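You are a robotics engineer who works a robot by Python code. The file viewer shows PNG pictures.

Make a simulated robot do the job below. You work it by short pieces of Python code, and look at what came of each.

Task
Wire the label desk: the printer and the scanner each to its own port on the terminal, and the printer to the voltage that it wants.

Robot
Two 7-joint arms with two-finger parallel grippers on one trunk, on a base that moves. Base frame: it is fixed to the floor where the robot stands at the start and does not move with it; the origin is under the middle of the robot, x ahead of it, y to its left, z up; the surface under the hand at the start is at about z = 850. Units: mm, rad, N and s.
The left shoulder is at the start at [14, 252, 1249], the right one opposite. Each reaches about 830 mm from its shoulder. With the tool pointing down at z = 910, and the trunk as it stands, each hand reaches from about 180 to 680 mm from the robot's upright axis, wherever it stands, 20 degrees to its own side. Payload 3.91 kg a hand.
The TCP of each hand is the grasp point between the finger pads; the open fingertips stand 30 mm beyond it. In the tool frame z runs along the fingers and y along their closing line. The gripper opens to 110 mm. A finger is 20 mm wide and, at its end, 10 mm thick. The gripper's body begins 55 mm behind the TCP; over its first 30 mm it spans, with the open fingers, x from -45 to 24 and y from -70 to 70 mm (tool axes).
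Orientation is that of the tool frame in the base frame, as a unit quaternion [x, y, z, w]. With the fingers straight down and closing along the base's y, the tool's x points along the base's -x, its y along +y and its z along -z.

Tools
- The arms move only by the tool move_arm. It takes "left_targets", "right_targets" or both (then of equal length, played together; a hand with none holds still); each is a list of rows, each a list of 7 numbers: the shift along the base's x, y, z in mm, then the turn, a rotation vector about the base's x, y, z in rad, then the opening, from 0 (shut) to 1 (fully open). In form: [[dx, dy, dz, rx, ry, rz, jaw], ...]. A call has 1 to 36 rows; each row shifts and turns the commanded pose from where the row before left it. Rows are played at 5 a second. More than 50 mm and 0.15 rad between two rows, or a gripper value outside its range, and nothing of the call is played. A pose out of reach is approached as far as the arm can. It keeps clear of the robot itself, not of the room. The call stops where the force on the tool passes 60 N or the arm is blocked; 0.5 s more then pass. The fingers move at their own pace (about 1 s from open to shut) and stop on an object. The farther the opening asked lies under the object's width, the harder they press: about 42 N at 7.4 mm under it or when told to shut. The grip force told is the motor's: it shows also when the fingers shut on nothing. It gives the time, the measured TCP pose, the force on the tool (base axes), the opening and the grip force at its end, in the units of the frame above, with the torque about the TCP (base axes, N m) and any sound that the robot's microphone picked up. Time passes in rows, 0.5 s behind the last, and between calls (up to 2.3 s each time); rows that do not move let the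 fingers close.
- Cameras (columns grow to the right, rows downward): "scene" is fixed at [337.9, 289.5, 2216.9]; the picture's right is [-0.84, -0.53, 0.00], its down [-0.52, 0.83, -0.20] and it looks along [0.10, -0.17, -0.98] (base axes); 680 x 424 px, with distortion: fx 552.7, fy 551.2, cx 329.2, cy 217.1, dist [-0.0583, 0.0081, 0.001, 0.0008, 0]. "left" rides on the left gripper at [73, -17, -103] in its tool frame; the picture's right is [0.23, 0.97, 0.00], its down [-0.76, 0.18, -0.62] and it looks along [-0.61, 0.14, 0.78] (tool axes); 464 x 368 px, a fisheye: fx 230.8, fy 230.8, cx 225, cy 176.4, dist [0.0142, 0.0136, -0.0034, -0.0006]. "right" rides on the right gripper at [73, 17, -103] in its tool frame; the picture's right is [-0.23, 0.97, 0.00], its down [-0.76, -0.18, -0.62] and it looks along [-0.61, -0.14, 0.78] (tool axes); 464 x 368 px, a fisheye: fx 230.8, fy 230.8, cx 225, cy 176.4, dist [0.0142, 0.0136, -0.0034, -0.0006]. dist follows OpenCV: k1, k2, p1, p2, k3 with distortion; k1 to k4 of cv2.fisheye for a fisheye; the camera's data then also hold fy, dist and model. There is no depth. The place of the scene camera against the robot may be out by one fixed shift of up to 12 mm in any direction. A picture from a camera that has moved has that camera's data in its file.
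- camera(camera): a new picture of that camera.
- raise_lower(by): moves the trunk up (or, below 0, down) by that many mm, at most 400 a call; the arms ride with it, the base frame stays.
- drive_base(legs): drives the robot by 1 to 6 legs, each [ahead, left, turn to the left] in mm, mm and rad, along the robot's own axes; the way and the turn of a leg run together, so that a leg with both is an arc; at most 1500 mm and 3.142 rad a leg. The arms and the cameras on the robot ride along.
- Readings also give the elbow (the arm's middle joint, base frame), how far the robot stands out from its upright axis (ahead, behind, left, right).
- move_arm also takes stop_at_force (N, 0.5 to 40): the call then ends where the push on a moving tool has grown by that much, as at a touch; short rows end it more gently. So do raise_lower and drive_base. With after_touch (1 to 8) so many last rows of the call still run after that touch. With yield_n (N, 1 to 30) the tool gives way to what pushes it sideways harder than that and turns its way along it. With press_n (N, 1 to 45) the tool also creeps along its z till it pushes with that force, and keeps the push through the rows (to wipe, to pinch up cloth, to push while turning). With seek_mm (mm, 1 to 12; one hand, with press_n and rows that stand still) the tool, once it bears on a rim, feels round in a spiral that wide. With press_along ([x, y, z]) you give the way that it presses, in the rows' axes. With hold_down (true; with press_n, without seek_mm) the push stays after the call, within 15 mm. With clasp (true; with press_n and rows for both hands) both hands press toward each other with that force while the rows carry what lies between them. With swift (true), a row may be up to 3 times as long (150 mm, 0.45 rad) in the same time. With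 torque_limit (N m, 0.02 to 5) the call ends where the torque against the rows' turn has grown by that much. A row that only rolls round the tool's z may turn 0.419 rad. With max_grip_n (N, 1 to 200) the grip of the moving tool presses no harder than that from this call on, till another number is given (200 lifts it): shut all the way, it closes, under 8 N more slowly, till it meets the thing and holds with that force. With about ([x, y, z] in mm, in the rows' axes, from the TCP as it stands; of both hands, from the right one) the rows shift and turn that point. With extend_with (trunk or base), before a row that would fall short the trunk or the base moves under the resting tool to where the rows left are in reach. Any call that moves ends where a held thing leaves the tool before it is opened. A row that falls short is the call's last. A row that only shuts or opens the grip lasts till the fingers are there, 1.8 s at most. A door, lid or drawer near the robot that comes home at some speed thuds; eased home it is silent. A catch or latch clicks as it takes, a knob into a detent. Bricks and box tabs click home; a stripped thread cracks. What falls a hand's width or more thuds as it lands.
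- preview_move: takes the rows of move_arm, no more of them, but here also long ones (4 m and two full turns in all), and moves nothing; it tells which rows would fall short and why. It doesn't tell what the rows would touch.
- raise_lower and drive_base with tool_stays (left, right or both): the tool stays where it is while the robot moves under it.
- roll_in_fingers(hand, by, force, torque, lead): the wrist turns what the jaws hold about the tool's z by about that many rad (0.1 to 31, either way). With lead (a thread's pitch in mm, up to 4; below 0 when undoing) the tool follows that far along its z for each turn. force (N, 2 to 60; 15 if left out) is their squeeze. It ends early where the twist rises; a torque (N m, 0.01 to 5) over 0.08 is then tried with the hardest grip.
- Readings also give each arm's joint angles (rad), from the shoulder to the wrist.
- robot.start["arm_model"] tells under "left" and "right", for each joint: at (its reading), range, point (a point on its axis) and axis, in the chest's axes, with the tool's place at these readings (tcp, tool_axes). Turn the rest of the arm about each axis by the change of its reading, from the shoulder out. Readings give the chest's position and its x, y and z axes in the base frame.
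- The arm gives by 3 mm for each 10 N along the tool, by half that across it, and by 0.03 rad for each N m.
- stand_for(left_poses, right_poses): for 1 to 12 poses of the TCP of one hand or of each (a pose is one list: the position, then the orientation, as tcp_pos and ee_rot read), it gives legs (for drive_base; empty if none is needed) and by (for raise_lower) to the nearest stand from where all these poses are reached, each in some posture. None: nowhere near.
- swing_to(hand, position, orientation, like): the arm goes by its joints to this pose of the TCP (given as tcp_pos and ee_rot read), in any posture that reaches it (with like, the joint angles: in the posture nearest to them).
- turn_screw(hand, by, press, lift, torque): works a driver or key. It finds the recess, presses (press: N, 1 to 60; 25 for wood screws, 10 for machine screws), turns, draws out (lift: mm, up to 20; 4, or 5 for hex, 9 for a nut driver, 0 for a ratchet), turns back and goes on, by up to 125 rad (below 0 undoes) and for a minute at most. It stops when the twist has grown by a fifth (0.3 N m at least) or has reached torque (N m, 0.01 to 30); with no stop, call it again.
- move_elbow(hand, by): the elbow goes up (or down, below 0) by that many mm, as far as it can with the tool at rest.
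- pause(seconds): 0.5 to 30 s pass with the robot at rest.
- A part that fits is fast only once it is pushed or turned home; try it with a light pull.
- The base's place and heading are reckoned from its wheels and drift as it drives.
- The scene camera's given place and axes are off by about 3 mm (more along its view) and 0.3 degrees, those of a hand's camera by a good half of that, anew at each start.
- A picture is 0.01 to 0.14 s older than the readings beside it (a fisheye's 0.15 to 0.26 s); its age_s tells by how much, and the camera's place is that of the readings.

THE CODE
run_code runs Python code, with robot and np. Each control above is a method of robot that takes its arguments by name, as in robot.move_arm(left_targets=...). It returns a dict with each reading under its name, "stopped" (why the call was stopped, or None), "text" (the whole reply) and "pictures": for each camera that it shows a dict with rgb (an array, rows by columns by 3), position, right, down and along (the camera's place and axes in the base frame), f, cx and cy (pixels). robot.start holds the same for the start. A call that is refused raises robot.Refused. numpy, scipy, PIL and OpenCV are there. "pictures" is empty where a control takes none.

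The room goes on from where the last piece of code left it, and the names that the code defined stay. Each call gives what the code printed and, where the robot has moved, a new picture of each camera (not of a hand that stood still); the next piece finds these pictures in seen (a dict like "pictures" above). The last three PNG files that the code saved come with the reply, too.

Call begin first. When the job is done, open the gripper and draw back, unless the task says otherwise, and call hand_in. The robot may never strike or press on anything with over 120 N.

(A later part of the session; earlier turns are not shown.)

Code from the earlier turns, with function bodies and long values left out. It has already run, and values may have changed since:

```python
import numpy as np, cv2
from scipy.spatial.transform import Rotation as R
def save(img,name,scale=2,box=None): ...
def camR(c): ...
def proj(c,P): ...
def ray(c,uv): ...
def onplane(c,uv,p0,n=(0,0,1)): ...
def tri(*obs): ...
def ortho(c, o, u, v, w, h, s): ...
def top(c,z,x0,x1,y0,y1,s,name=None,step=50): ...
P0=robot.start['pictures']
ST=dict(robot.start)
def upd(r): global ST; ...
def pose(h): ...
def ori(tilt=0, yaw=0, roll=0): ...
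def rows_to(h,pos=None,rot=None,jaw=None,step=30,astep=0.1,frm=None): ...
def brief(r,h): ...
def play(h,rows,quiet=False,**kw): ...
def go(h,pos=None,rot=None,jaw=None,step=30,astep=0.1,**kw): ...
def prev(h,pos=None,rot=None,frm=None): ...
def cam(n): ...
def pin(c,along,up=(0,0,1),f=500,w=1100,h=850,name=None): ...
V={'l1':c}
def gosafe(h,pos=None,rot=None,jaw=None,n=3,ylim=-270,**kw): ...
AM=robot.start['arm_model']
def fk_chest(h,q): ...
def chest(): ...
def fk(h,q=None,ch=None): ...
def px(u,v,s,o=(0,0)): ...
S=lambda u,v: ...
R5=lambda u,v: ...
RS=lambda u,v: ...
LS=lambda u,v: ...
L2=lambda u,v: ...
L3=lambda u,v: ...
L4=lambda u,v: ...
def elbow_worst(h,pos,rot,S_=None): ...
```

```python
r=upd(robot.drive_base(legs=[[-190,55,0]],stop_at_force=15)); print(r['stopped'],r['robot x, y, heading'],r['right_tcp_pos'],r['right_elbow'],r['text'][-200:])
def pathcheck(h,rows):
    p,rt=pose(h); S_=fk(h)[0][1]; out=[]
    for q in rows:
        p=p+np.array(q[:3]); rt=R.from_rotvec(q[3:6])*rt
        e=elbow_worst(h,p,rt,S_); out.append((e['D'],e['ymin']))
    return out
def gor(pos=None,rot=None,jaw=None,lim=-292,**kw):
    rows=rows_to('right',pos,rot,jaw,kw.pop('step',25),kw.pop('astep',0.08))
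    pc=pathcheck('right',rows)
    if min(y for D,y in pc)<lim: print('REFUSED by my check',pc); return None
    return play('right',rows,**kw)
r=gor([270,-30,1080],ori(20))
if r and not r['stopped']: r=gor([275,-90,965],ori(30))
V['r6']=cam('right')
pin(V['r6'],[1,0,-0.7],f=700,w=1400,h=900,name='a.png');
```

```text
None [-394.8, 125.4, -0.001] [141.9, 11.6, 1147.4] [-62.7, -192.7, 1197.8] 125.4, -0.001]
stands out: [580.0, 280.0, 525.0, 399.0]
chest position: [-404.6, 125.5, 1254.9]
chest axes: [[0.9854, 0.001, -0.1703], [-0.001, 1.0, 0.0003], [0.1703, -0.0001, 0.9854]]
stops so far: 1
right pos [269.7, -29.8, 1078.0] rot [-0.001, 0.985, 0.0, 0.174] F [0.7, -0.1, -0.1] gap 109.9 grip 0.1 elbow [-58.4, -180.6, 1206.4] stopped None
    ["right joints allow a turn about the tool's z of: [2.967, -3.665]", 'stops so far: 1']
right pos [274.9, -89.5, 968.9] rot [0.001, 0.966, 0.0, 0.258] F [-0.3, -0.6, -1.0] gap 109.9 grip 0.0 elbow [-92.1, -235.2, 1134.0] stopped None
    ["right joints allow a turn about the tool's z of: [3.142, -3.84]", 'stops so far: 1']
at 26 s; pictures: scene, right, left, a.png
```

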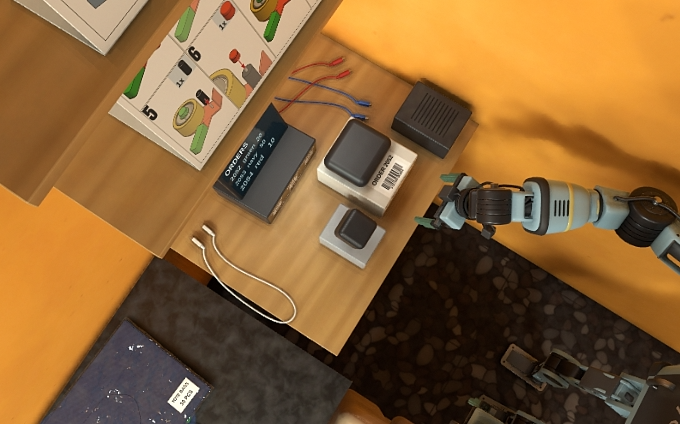

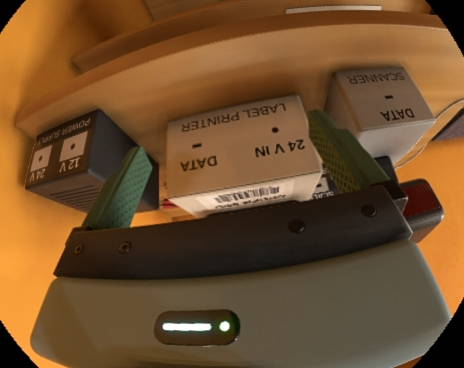

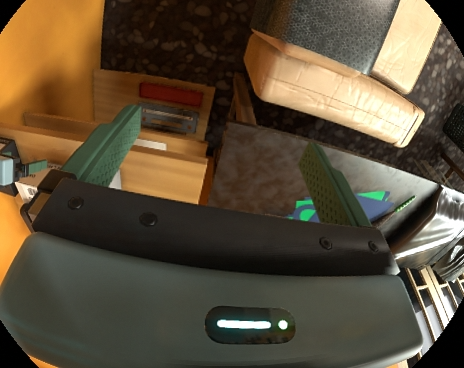

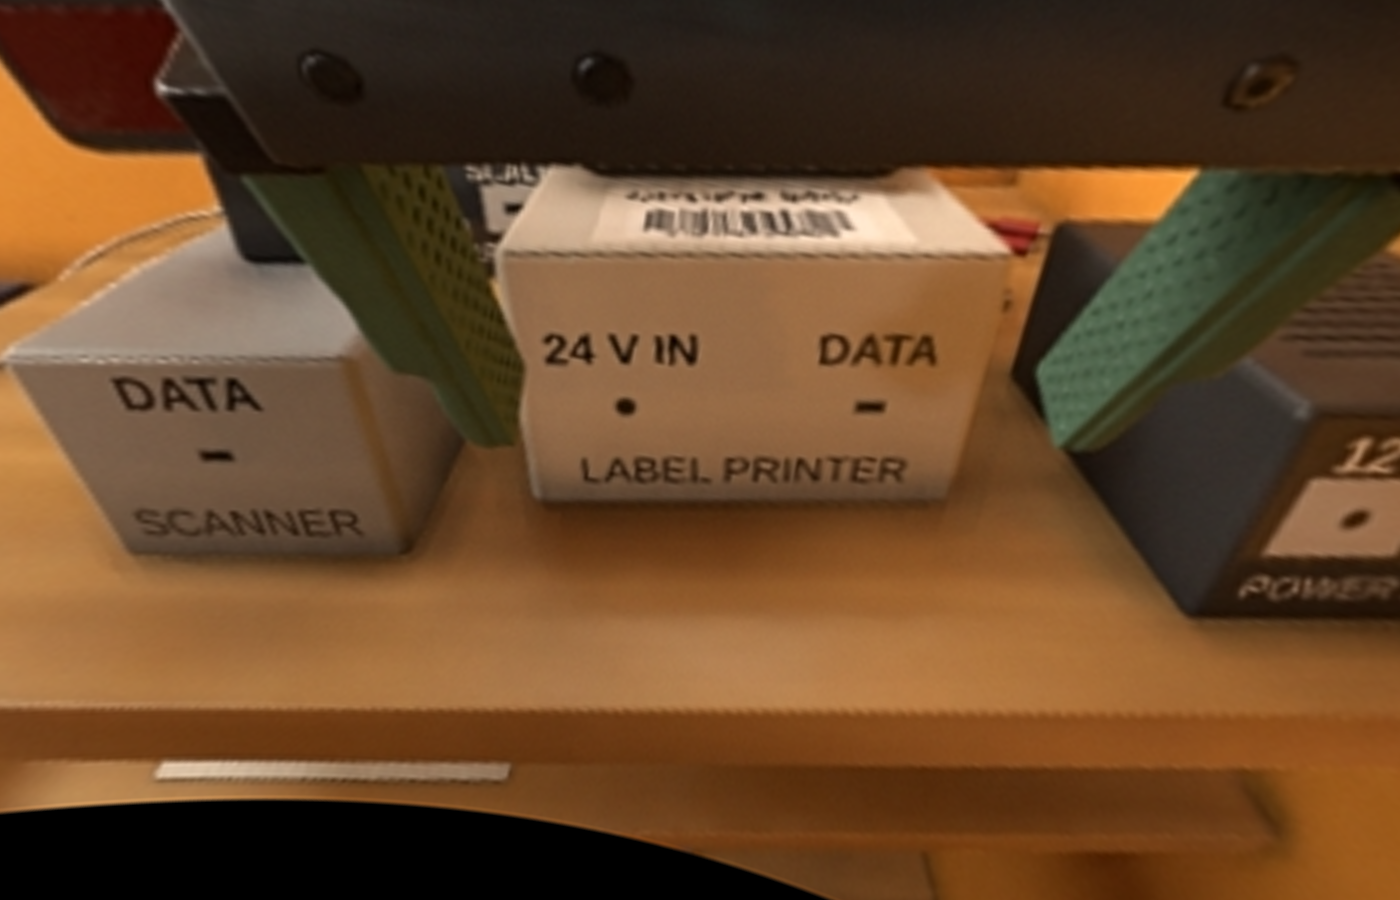

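```python
r=gor([250,-200,945],ori(30,-20))
V['r7']=cam('right')
pin(V['r7'],[1,-0.6,-0.6],f=700,w=1400,h=900,name='a.png');
r=gor([250,-60,950],ori(30,0))
r=gor([265,40,945],ori(30,10))
V['r8']=cam('right')
pin(V['r8'],[1,0,-0.6],f=700,w=1400,h=900,name='b.png');
```

```text
REFUSED by my check [(576, -258), (572, -270), (570, -280), (568, -290), (567, -299)]
right pos [250.2, -59.5, 947.9] rot [0.001, 0.966, 0.0, 0.258] F [0.0, -0.1, -0.2] gap 109.9 grip 0.1 elbow [-96.6, -237.2, 1114.7] stopped None
    ["right joints allow a turn about the tool's z of: [2.967, -4.014]", 'stops so far: 1']
right pos [265.2, 37.8, 942.9] rot [-0.086, 0.962, 0.023, 0.26] F [0.2, -0.2, -0.4] gap 109.9 grip 0.1 elbow [-79.8, -158.1, 1123.4] stopped None
    ["right joints allow a turn about the tool's z of: [2.967, -3.84]", 'stops so far: 1']
at 28 s; pictures: scene, right, a.png, b.png
```

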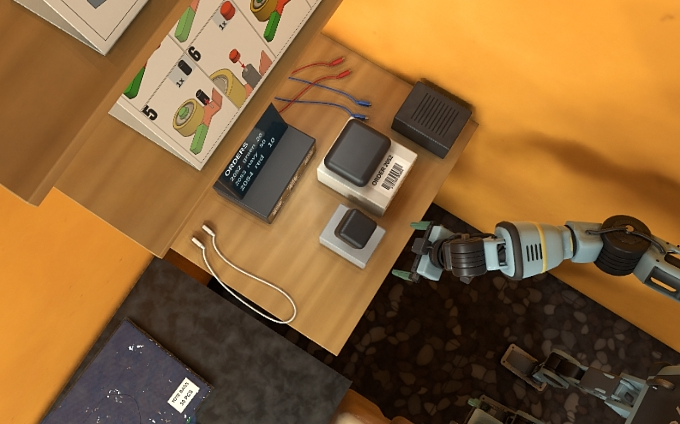

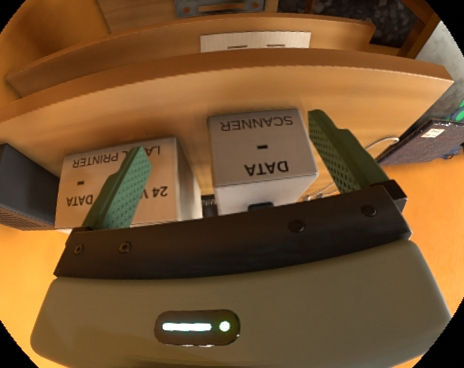

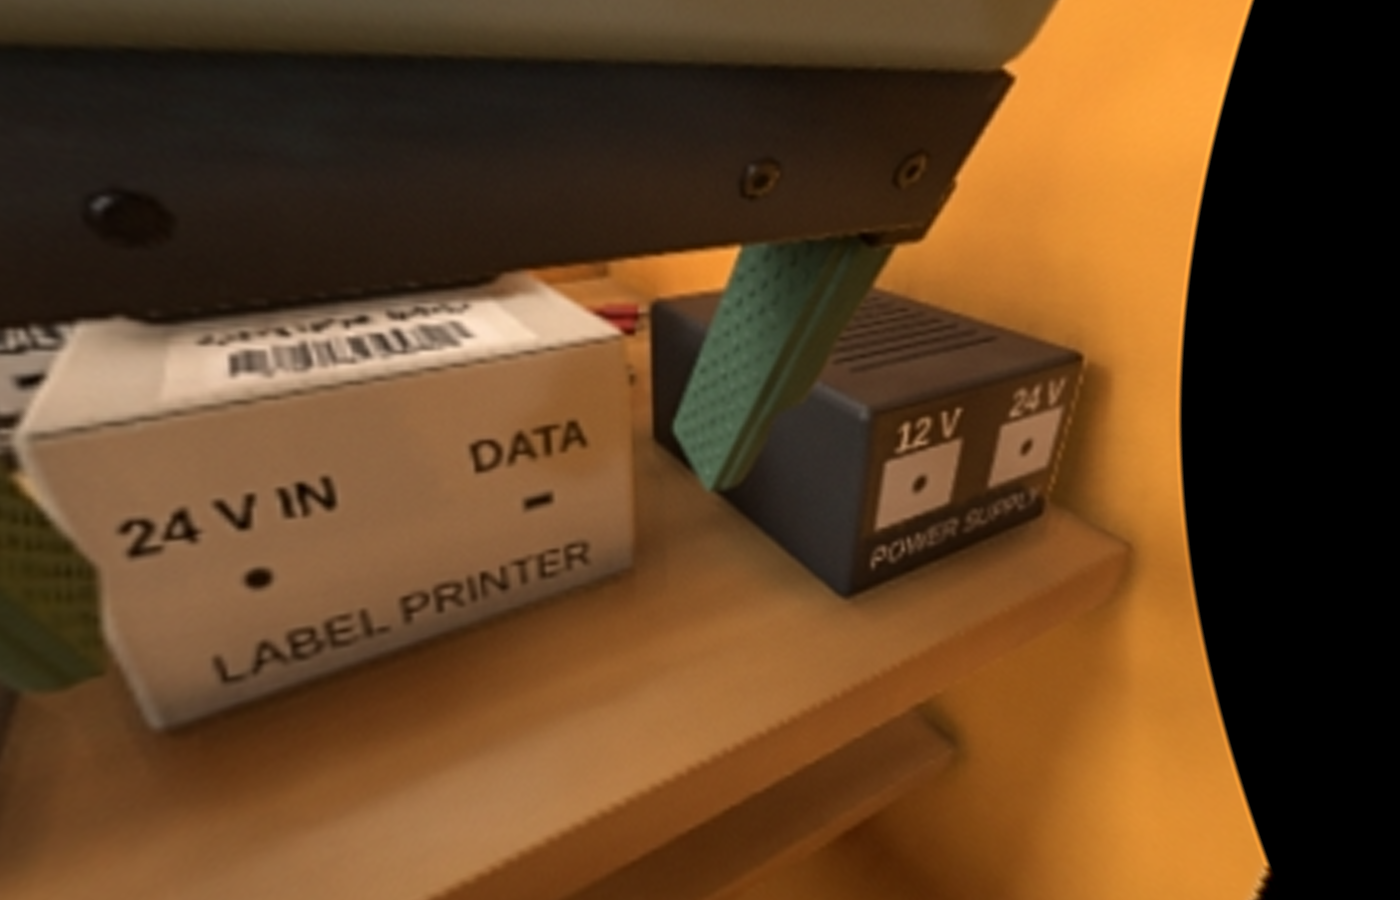

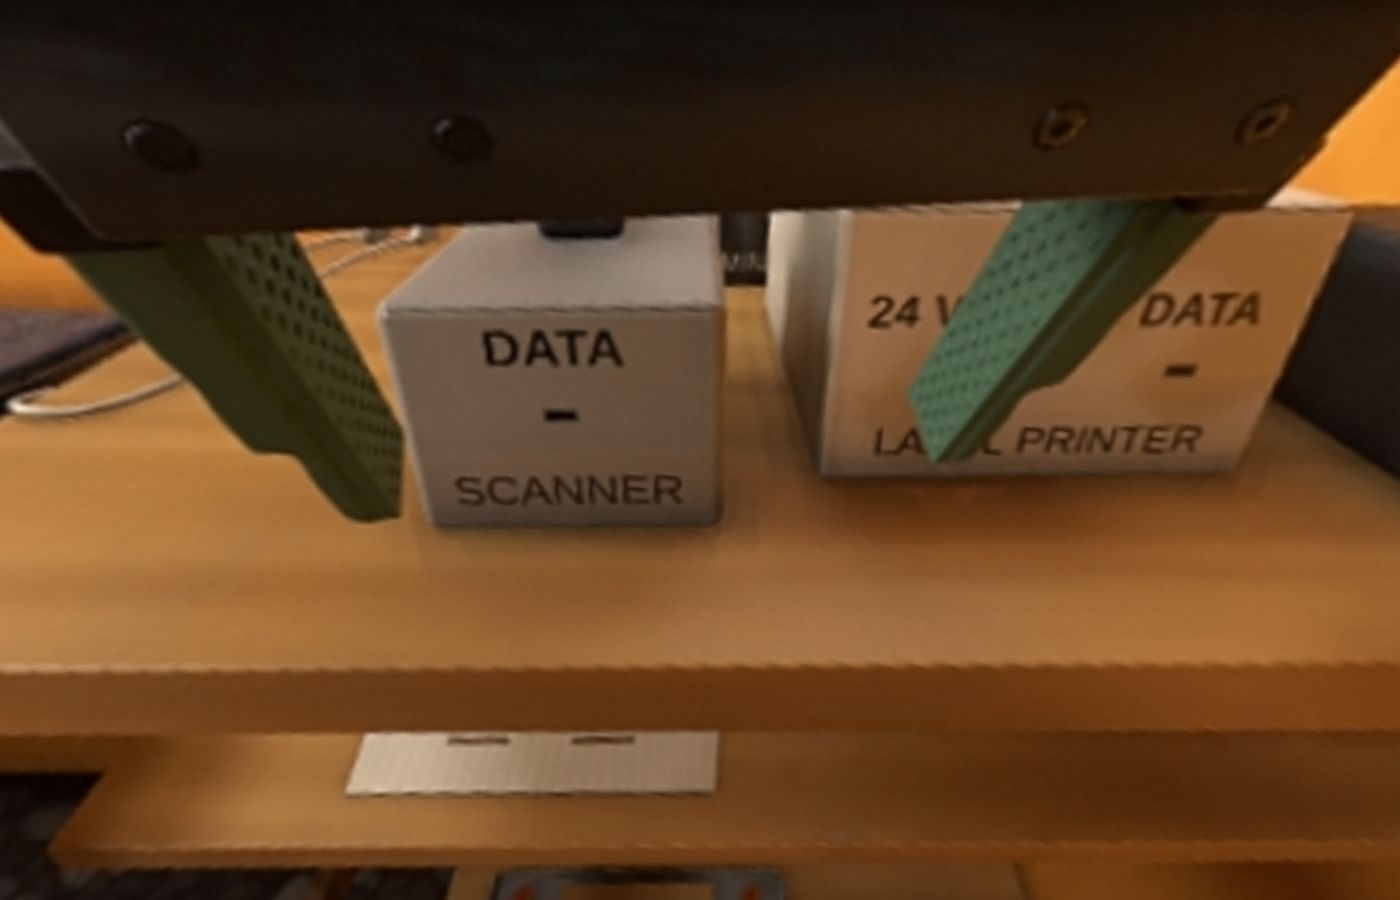

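```python
def blob(c,uv,rad=5,show=False):
    g=np.asarray(c['rgb']).astype(float).mean(2)
    u,v=uv
    for it in range(3):
        u0,v0=int(round(u)),int(round(v))
        w=g[v0-rad:v0+rad+1,u0-rad:u0+rad+1]
        bg=np.percentile(w,70); m=np.clip(bg-w-0.25*(bg-w.min()),0,None)
        Y,X=np.mgrid[v0-rad:v0+rad+1,u0-rad:u0+rad+1]
        u=(m*X).sum()/m.sum(); v=(m*Y).sum()/m.sum()
    return (round(u,2),round(v,2))
r=gor([262,-150,930],ori(35,-15))
V['r9']=cam('right')
save(V['r9']['rgb'],'a.png',3)
b6=dict(pd=blob(V['r6'],(197,145),6),pp=blob(V['r6'],(275,130),5),sd=blob(V['r6'],(389,97),6),p24=blob(V['r6'],(41,158),3),p12=blob(V['r6'],(72,146),3))
b8=dict(pd=blob(V['r8'],(81,183),6),sd=blob(V['r8'],(262,147),7))
print(b6,b8)
for k in b8: print(k,tri((V['r6'],b6[k]),(V['r8'],b8[k])))
```

```text
right pos [261.5, -148.6, 933.6] rot [0.126, 0.947, -0.039, 0.294] F [0.3, -0.2, 0.3] gap 109.9 grip 0.0 elbow [-116.4, -266.3, 1111.3] stopped None
    ["right joints allow a turn about the tool's z of: [2.967, -4.363]", 'stops so far: 1']
{'pd': (np.float64(196.47), np.float64(145.22)), 'pp': (np.float64(274.61), np.float64(129.58)), 'sd': (np.float64(388.44), np.float64(96.64)), 'p24': (np.float64(40.08), np.float64(158.0)), 'p12': (np.float64(72.29), np.float64(146.11))} {'pd': (np.float64(80.19), np.float64(182.55)), 'sd': (np.float64(262.11), np.float64(146.59))}
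pd (array([ 373.4, -133.6,  892.3]), [1.0, 1.0])
sd (array([338.2,  77.7, 894.7]), [0.2, 0.2])
at 30 s; pictures: scene, right, a.png
```

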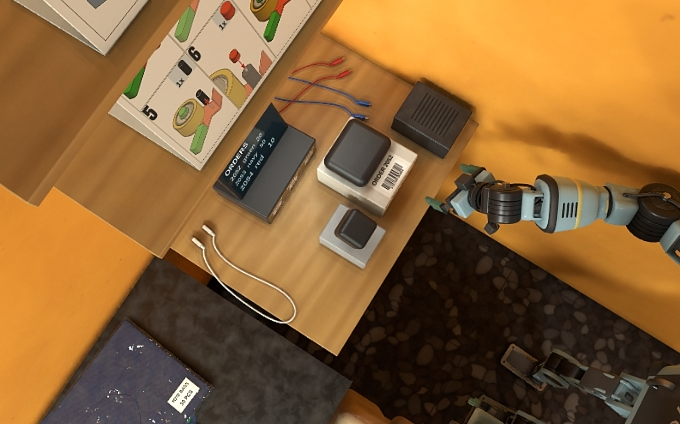

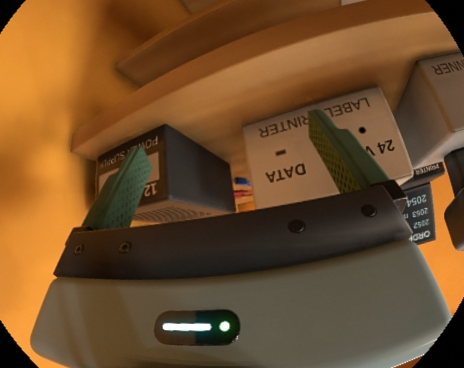

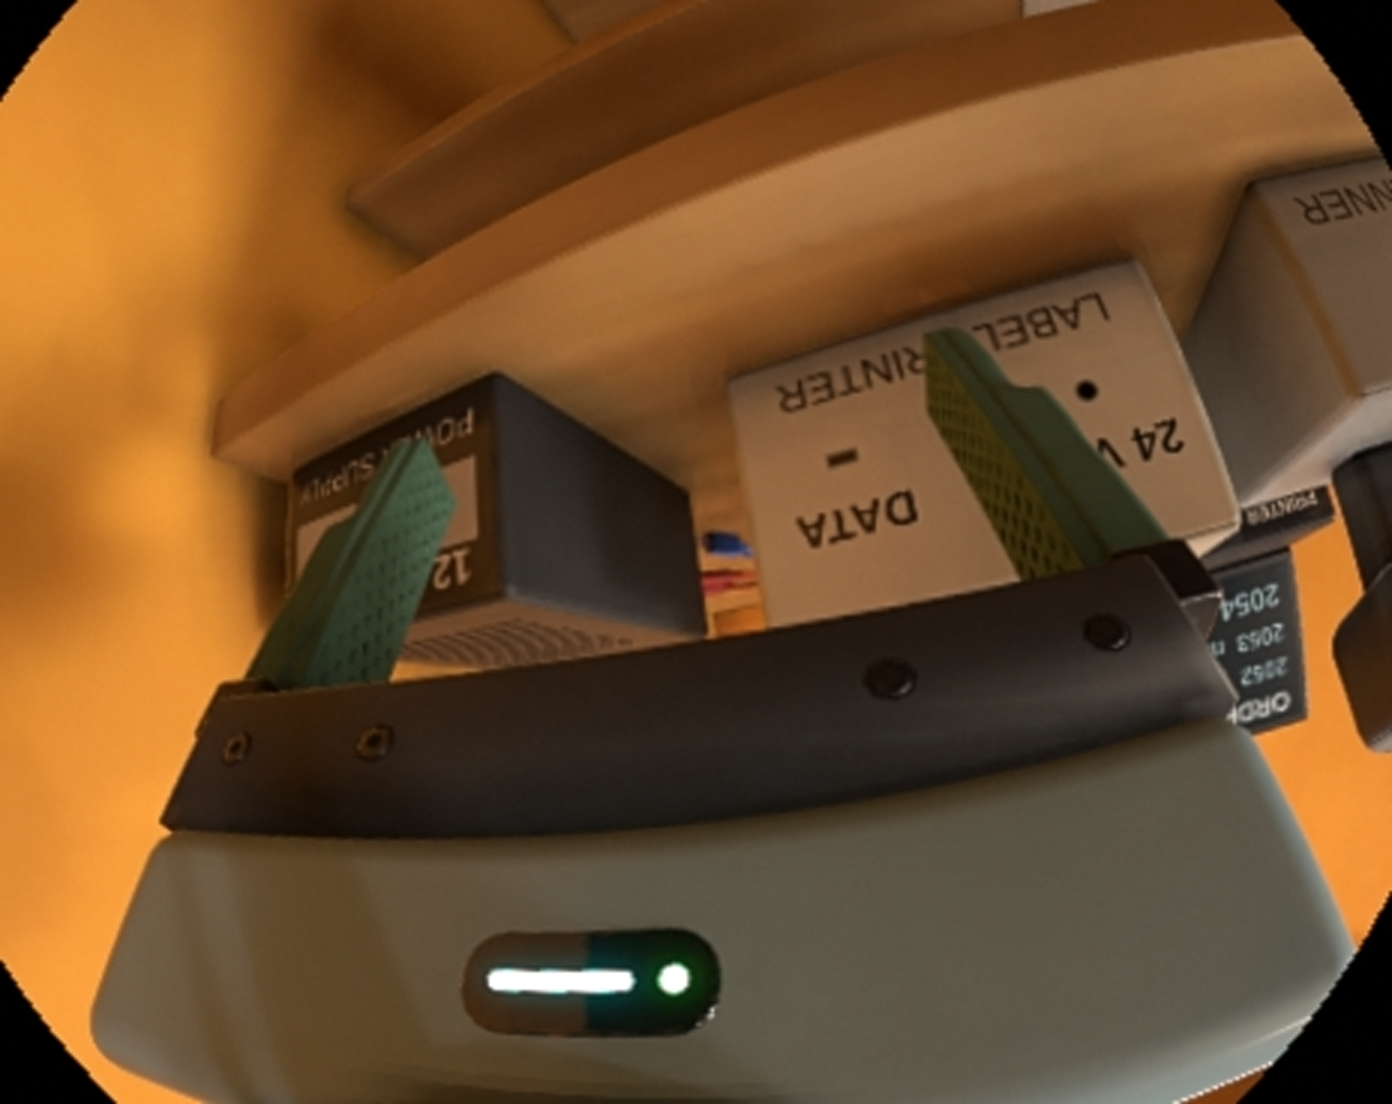

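```python
b9=dict(pd=blob(V['r9'],(281,152),7),pp=blob(V['r9'],(362,130),5))
print('pd',tri((V['r6'],b6['pd']),(V['r8'],b8['pd']),(V['r9'],b9['pd'])))
print('pp',tri((V['r6'],b6['pp']),(V['r9'],b9['pp'])))
print('psu FLbot',tri((V['r9'],px(497,373,3)),(V['r6'],(99,109))))
print('p24',onplane(V['r6'],b6['p24'],[317,0,0],[1,0,0]),'p12',onplane(V['r6'],b6['p12'],[317,0,0],[1,0,0]))
q0=np.array(ST['right_joint angles']); print(q0)
for q in ([0.15,0.12,0,0.3,0,0,0],[0.15,0.12,-1,0.3,1,0,1]):
    pts,tcp,Rt=fk('right',q); print(pts.round(0),tcp.round(0),Rt.round(2))
```

```text
pd (array([ 373.9, -133.9,  891.7]), [0.7, 1.4, 0.7])
pp (array([373.5, -46.7, 891.3]), [0.1, 0.1])
psu FLbot (array([ 317.5, -234.1,  845.8]), [0.1, 0.1])
p24 [ 317.         -330.55085542  886.07916655] p12 [ 317.         -266.39949958  886.99977418]
[ 1.234  0.508 -1.155  1.166  0.63  -1.145  0.953]
[[-387.  -57. 1252.]
 [-387. -127. 1252.]
 [-389. -139. 1153.]
 [-364. -166.  921.]
 [-365. -179.  819.]
 [-307. -203.  620.]
 [-292. -209.  567.]] [-255. -224.  438.] [[-0.96 -0.    0.28]
 [-0.04  0.99 -0.11]
 [-0.27 -0.12 -0.95]]
[[-387.  -57. 1252.]
 [-387. -127. 1252.]
 [-389. -139. 1153.]
 [-378. -141.  918.]
 [-379. -153.  816.]
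 [-350. -126.  611.]
 [-342. -118.  557.]] [-323. -100.  425.] [[-0.55  0.82  0.14]
 [ 0.83  0.54  0.13]
 [ 0.03  0.19 -0.98]]
at 30 s; pictures: none, as the robot has not moved
```

```python
S_=fk('right')[0][1]
def arcpose(a,t,D=595,y=-130):
    W=np.array([S_[0]+D*np.cos(np.radians(a)),y,S_[2]-D*np.sin(np.radians(a))]); rt=ori(t)
    return W+190*rt.as_matrix()[:,2],rt
for a,t in ((18,22),(25,15),(35,15),(45,15),(55,15),(65,15),(73,12),(80,10)):
    p,rt=arcpose(a,t,D=580 if a<20 else 598)
    r=gor(p,rt,jaw=0.1)
    if r is None or r['stopped'] or 'out of reach' in r['text']: break
print(r['text'])
```

```text
right pos [236.7, -129.9, 894.3] rot [0.001, 0.981, 0.002, 0.196] F [0.6, -0.4, 0.7] gap 11.0 grip 0.1 elbow [-114.3, -258.5, 1105.8] stopped None
    ["right joints allow a turn about the tool's z of: [3.316, -3.665]", 'stops so far: 1']
right pos [202.1, -129.2, 815.4] rot [0.0, 0.991, -0.003, 0.131] F [0.3, 0.6, -0.8] gap 11.0 grip 0.1 elbow [-119.3, -240.3, 1078.6] stopped None
    ["right joints allow a turn about the tool's z of: [3.316, -3.665]", 'stops so far: 1']
right pos [150.2, -129.6, 723.5] rot [-0.001, 0.992, 0.0, 0.129] F [0.7, -0.2, -0.7] gap 11.0 grip 0.0 elbow [-152.2, -243.7, 1039.0] stopped None
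    ["right joints allow a turn about the tool's z of: [3.316, -3.665]", 'stops so far: 1']
right pos [88.3, -130.9, 647.9] rot [-0.001, 0.992, 0.0, 0.129] F [-0.2, -0.3, -0.9] gap 11.0 grip 0.0 elbow [-186.4, -244.5, 1009.5] stopped None
    ["right joints allow a turn about the tool's z of: [3.316, -4.189]", 'stops so far: 1']
right pos [5.0, -131.5, 576.4] rot [0.0, 0.991, 0.003, 0.132] F [-0.1, 1.7, -0.6] gap 11.0 grip 0.1 elbow [-234.6, -244.4, 978.0] stopped None
    ["right joints allow a turn about the tool's z of: [3.142, -4.712]", 'stops so far: 1']
right pos [-86.3, -126.6, 526.4] rot [0.0, 0.992, 0.0, 0.13] F [0.0, -0.4, -0.5] gap 11.0 grip 0.1 elbow [-285.6, -241.9, 955.2] stopped None
    ["right joints allow a turn about the tool's z of: [3.142, -5.236]", 'stops so far: 1']
right pos [-173.6, -132.0, 495.5] rot [0.0, 0.994, 0.0, 0.108] F [-0.2, -0.5, -0.5] gap 11.0 grip 0.0 elbow [-328.8, -246.2, 946.5] stopped None
    ["right joints allow a turn about the tool's z of: [3.142, -5.411]", 'stops so far: 1']
right pos [-249.6, -131.5, 475.6] rot [-0.001, 0.996, -0.002, 0.085] F [0.3, -0.1, -0.3] gap 11.0 grip 0.1 elbow [-368.5, -243.4, 934.8] stopped None
    ["right joints allow a turn about the tool's z of: [3.142, -5.411]", 'stops so far: 1']
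t: 41.2
left_tcp_pos: [32.1, 324.6, 1177.5]
left_ee_rot: [-0.001, 1.0, -0.001, 0.006]
left_wrist_force: [-0.5, 0.1, 0.2]
left_wrist_torque: [0.01, 0.0, -0.02]
left_finger_gap: 110.0
left_gripper_force: 0.1
left_joint angles: [2.236, 0.731, -1.857, 1.841, 1.927, -1.522, 1.049]
left_elbow: [-147.4, 580.5, 1370.9]
right_tcp_pos: [-249.6, -131.5, 475.6]
right_ee_rot: [-0.001, 0.996, -0.002, 0.085]
right_wrist_force: [0.3, -0.1, -0.3]
right_wrist_torque: [0.03, -0.03, 0.01]
right_finger_gap: 11.0
right_gripper_force: 0.1
right_joint angles: [0.19, 0.435, -1.21, 0.949, 0.009, -0.494, 1.237]
right_elbow: [-368.5, -243.4, 934.8]
right joints allow a turn about the tool's z of: [3.142, -5.411]
trunk travel left (down, up): [-503.0, 11.0]
robot x, y, heading: [-394.8, 125.5, -0.001]
stands out: [480.0, 280.0, 526.0, 443.0]
chest position: [-406.3, 125.5, 1253.5]
chest axes: [[0.9854, 0.001, -0.17], [-0.001, 1.0, 0.0], [0.17, 0.0002, 0.9854]]
stops so far: 1
at 41 s; pictures: scene, right
```

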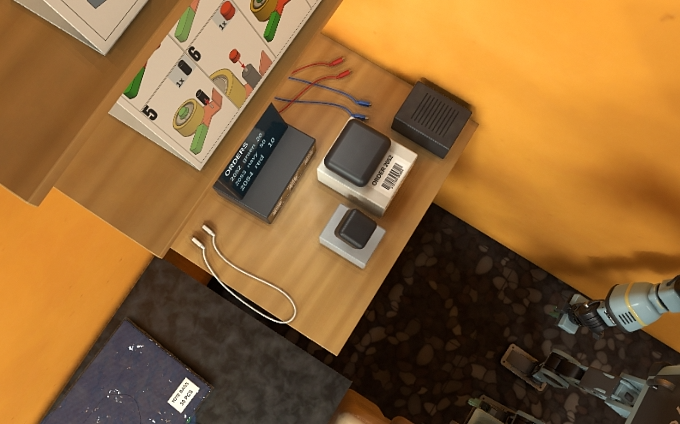

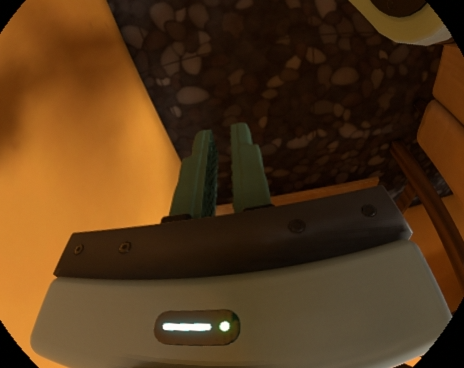

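```python
def jointpath(h,q1,n=8):
    q0=np.array(ST[h+'_joint angles'])
    for s in np.linspace(0,1,n):
        pts,tcp,Rt=fk(h,q0+(np.array(q1)-q0)*s); print(round(s,2),'elbow',pts[3].round(),'wrist',pts[5].round(),'tcp',tcp.round())
    return tcp,R.from_matrix(Rt)
qh=[0.15,0.10,-0.8,0.3,0.0,-0.1,0.8]
tcp,rt=jointpath('right',qh)
try:
    r=upd(robot.swing_to(hand='right',position=[float(x) for x in tcp],orientation=[float(x) for x in rt.as_quat()],like=qh)); print(r['text'])
except robot.Refused as e: print(e)
```

```text
0.0 elbow [-370. -241.  937.] wrist [-282. -130.  662.] tcp [-250. -131.  475.]
0.14 elbow [-370. -227.  932.] wrist [-280. -132.  652.] tcp [-246. -131.  465.]
0.29 elbow [-370. -212.  927.] wrist [-280. -133.  643.] tcp [-246. -132.  456.]
0.43 elbow [-370. -197.  924.] wrist [-284. -134.  634.] tcp [-251. -132.  447.]
0.57 elbow [-371. -183.  921.] wrist [-292. -134.  627.] tcp [-260. -131.  439.]
0.71 elbow [-371. -168.  919.] wrist [-303. -132.  620.] tcp [-274. -128.  432.]
0.86 elbow [-372. -153.  917.] wrist [-318. -129.  614.] tcp [-291. -123.  426.]
1.0 elbow [-372. -138.  916.] wrist [-335. -124.  610.] tcp [-313. -116.  422.]
t: 43.1
left_tcp_pos: [32.0, 324.4, 1177.6]
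left_ee_rot: [0.0, 1.0, -0.001, 0.006]
left_wrist_force: [0.0, -0.8, -0.3]
left_wrist_torque: [0.03, -0.01, 0.01]
left_finger_gap: 110.0
left_gripper_force: 0.0
left_joint angles: [2.238, 0.731, -1.857, 1.841, 1.927, -1.522, 1.049]
left_elbow: [-147.4, 580.5, 1370.9]
right_tcp_pos: [-313.9, -115.0, 422.0]
right_ee_rot: [-0.002, 0.998, 0.022, 0.062]
right_wrist_force: [-0.4, -0.3, -0.5]
right_wrist_torque: [0.03, 0.01, 0.02]
right_finger_gap: 11.0
right_gripper_force: 0.1
right_joint angles: [0.147, 0.084, -0.724, 0.279, -0.019, -0.086, 0.745]
right_elbow: [-370.1, -133.6, 915.6]
trunk travel left (down, up): [-503.0, 11.0]
robot x, y, heading: [-394.8, 125.5, -0.001]
stands out: [480.0, 280.0, 526.0, 339.0]
chest position: [-406.0, 124.5, 1254.3]
chest axes: [[0.9853, 0.001, -0.1705], [-0.001, 1.0, 0.0002], [0.1705, 0.0, 0.9853]]
stops so far: 1
at 43 s; pictures: scene, right
```

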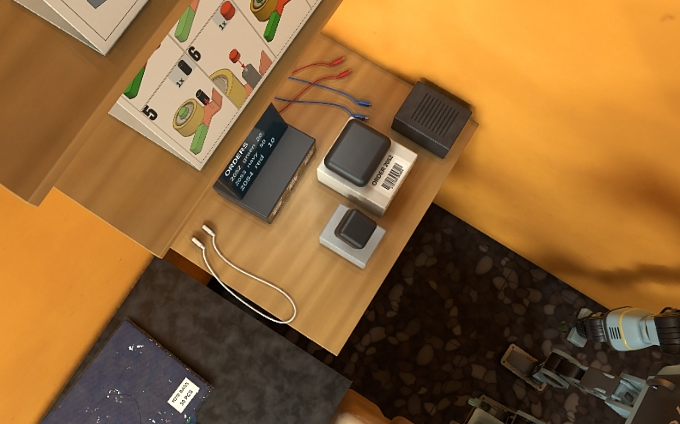

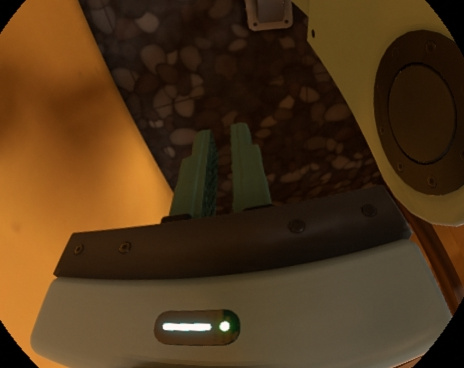

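```python
r=go('left',[250,250,1230],ori(75,-10))
V['l5']=cam('left'); save(V['l5']['rgb'],'a.png',3)
```

```text
left pos [250.4, 250.8, 1229.2] rot [0.07, 0.791, -0.054, 0.605] F [-0.5, -0.4, -0.4] gap 110.0 grip 0.1 elbow [-102.8, 535.9, 1320.6] stopped None
    ["left joints allow a turn about the tool's z of: [5.236, -3.142]", 'stops so far: 1']
at 46 s; pictures: scene, left, a.png
```

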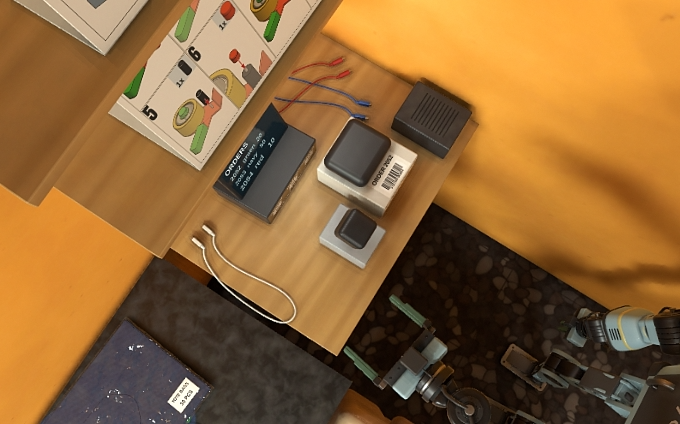

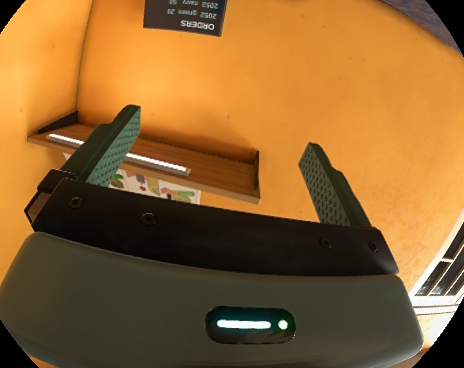

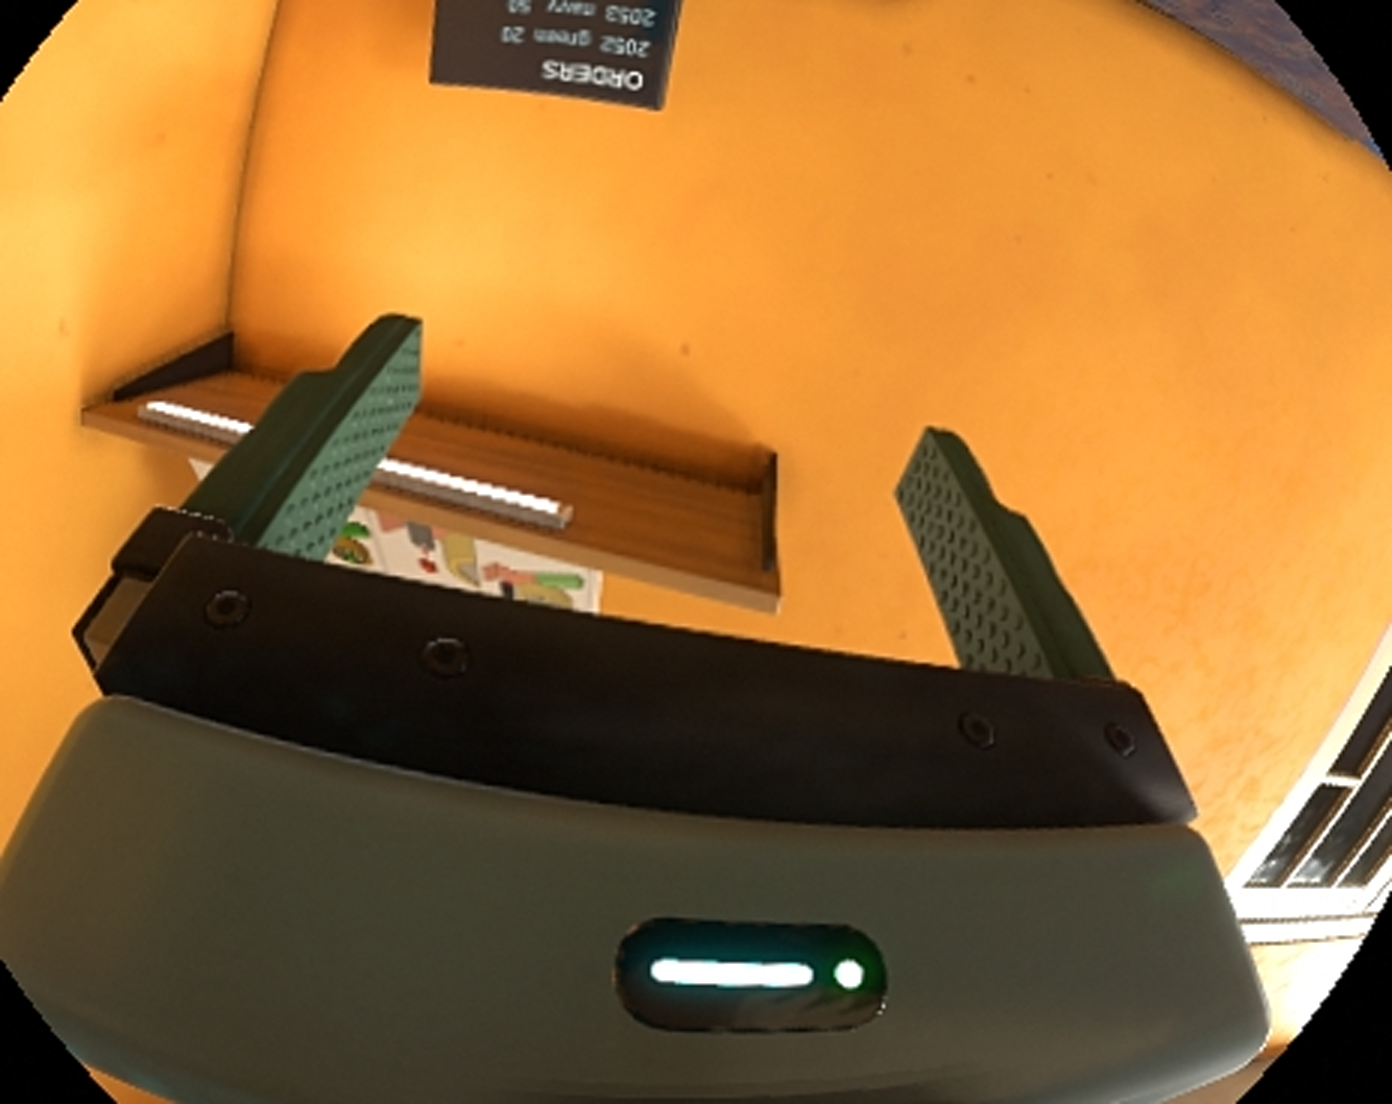

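```python
L5=lambda u,v:(V['l5'],px(u,v,3))
print('shelf corner',tri(L5(779,610),(V['s4'],(162,258))))
print('shelf wall',onplane(*L5(232,372),[840,0,0],[1,0,0]),onplane(*L5(232,333),[840,0,0],[1,0,0]))
print('screen top',onplane(*L5(662,108),[0,140,0],[0,1,0]),onplane(*L5(431,82),[750,0,0],[1,0,0]))
r=go('left',[50,300,1150],ori(10,0))
r=upd(robot.drive_base(legs=[[380,-55,0]],stop_at_force=15)); print(r['text'])
```

```text
shelf corner (array([ 596.6,  336.1, 1420.2]), [0.5, 0.5])
shelf wall [ 840.         -361.40291229 1417.99982104] [ 840.         -364.40319091 1367.22155029]
screen top [ 765.80418099  140.         1058.60131037] [ 750.          -79.8314088  1064.30283519]
left pos [51.2, 302.2, 1151.3] rot [-0.001, 0.996, -0.001, 0.088] F [0.6, -0.6, 0.6] gap 110.0 grip 0.1 elbow [-134.6, 570.6, 1363.2] stopped None
    ["left joints allow a turn about the tool's z of: [4.189, -2.094]", 'stops so far: 1']
t: 57.1
left_tcp_pos: [428.0, 248.8, 1151.0]
left_ee_rot: [-0.001, 0.996, -0.001, 0.089]
left_wrist_force: [-0.5, 0.8, -0.5]
left_wrist_torque: [-0.01, -0.03, 0.0]
left_finger_gap: 110.0
left_gripper_force: 0.0
left_joint angles: [2.196, 0.696, -1.873, 1.908, 1.731, -1.388, 1.166]
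left_elbow: [242.1, 514.6, 1361.5]
right_tcp_pos: [64.1, -169.4, 421.7]
right_ee_rot: [-0.003, 0.998, 0.022, 0.062]
right_wrist_force: [0.0, 0.1, -0.2]
right_wrist_torque: [-0.02, -0.01, -0.01]
right_finger_gap: 11.0
right_gripper_force: 0.1
right_joint angles: [0.159, 0.089, -0.808, 0.271, -0.077, -0.082, 0.887]
right_elbow: [7.5, -185.6, 919.4]
trunk travel left (down, up): [-503.0, 11.0]
robot x, y, heading: [-22.6, 72.5, 0.002]
stands out: [484.0, 280.0, 515.0, 339.0]
chest position: [-28.6, 69.9, 1253.5]
chest axes: [[0.9854, 0.0018, -0.1701], [-0.0019, 1.0, -0.0003], [0.1701, 0.0007, 0.9854]]
stops so far: 1
at 57 s; pictures: scene, right, left
```

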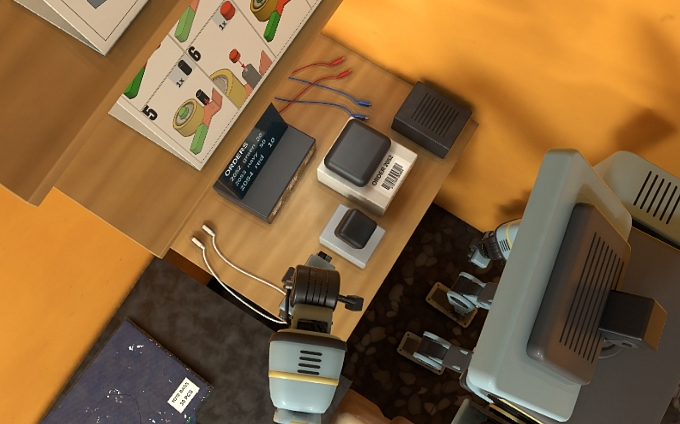

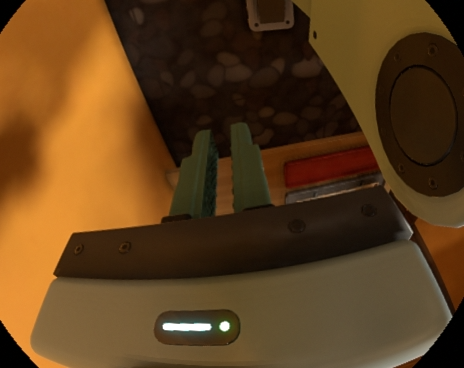

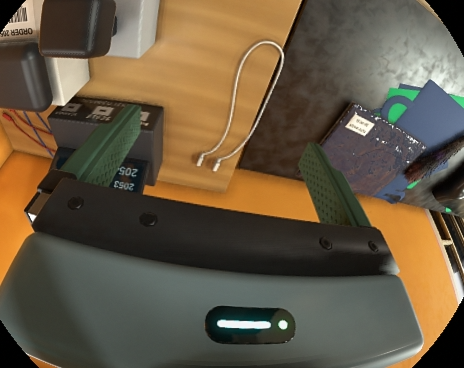

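```python
V['l6']=cam('left')
print(prev('left',[690,265,930],ori(22))['text'])
r=go('left',[600,265,1020],ori(20))
V['l7']=cam('left')
r=go('left',[690,265,935],ori(22))
V['l8']=cam('left')
save(V['l8']['rgb'],'a.png',3)
top(V['l8'],855,660,790,210,330,9,'b.png',10)
pin(V['l4'],[1,-0.8,-0.9],f=900,w=1000,h=800,name='c.png');
```

```text
left hand would fall short: row 7 (row 7: the arm is stretched; short by 6.0 mm and 0.0 rad; the last pose is in reach with the trunk moved by -100.0 mm; with extend_with the robot looks for a place from which the rows are in reach)
left hand would fall short: row 7 (row 7: the arm is stretched; short by 6.0 mm and 0.0 rad; the last pose is in reach with the trunk moved by -100.0 mm; with extend_with the robot looks for a place from which the rows are in reach)
left pos [601.3, 264.8, 1020.8] rot [-0.001, 0.985, 0.001, 0.174] F [0.9, 0.1, -0.3] gap 110.0 grip 0.1 elbow [299.9, 447.3, 1278.2] stopped None
    ["left joints allow a turn about the tool's z of: [3.84, -2.094]", 'stops so far: 1']
left pos [687.2, 263.6, 936.3] rot [-0.001, 0.982, 0.001, 0.19] F [1.1, -0.1, -0.5] gap 110.0 grip 0.1 elbow [314.8, 283.5, 1176.2] stopped None
    ["left joints allow a turn about the tool's z of: [0.0, 0.0]", 'stops so far: 1']
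at 61 s; pictures: scene, left, a.png, b.png, c.png
```

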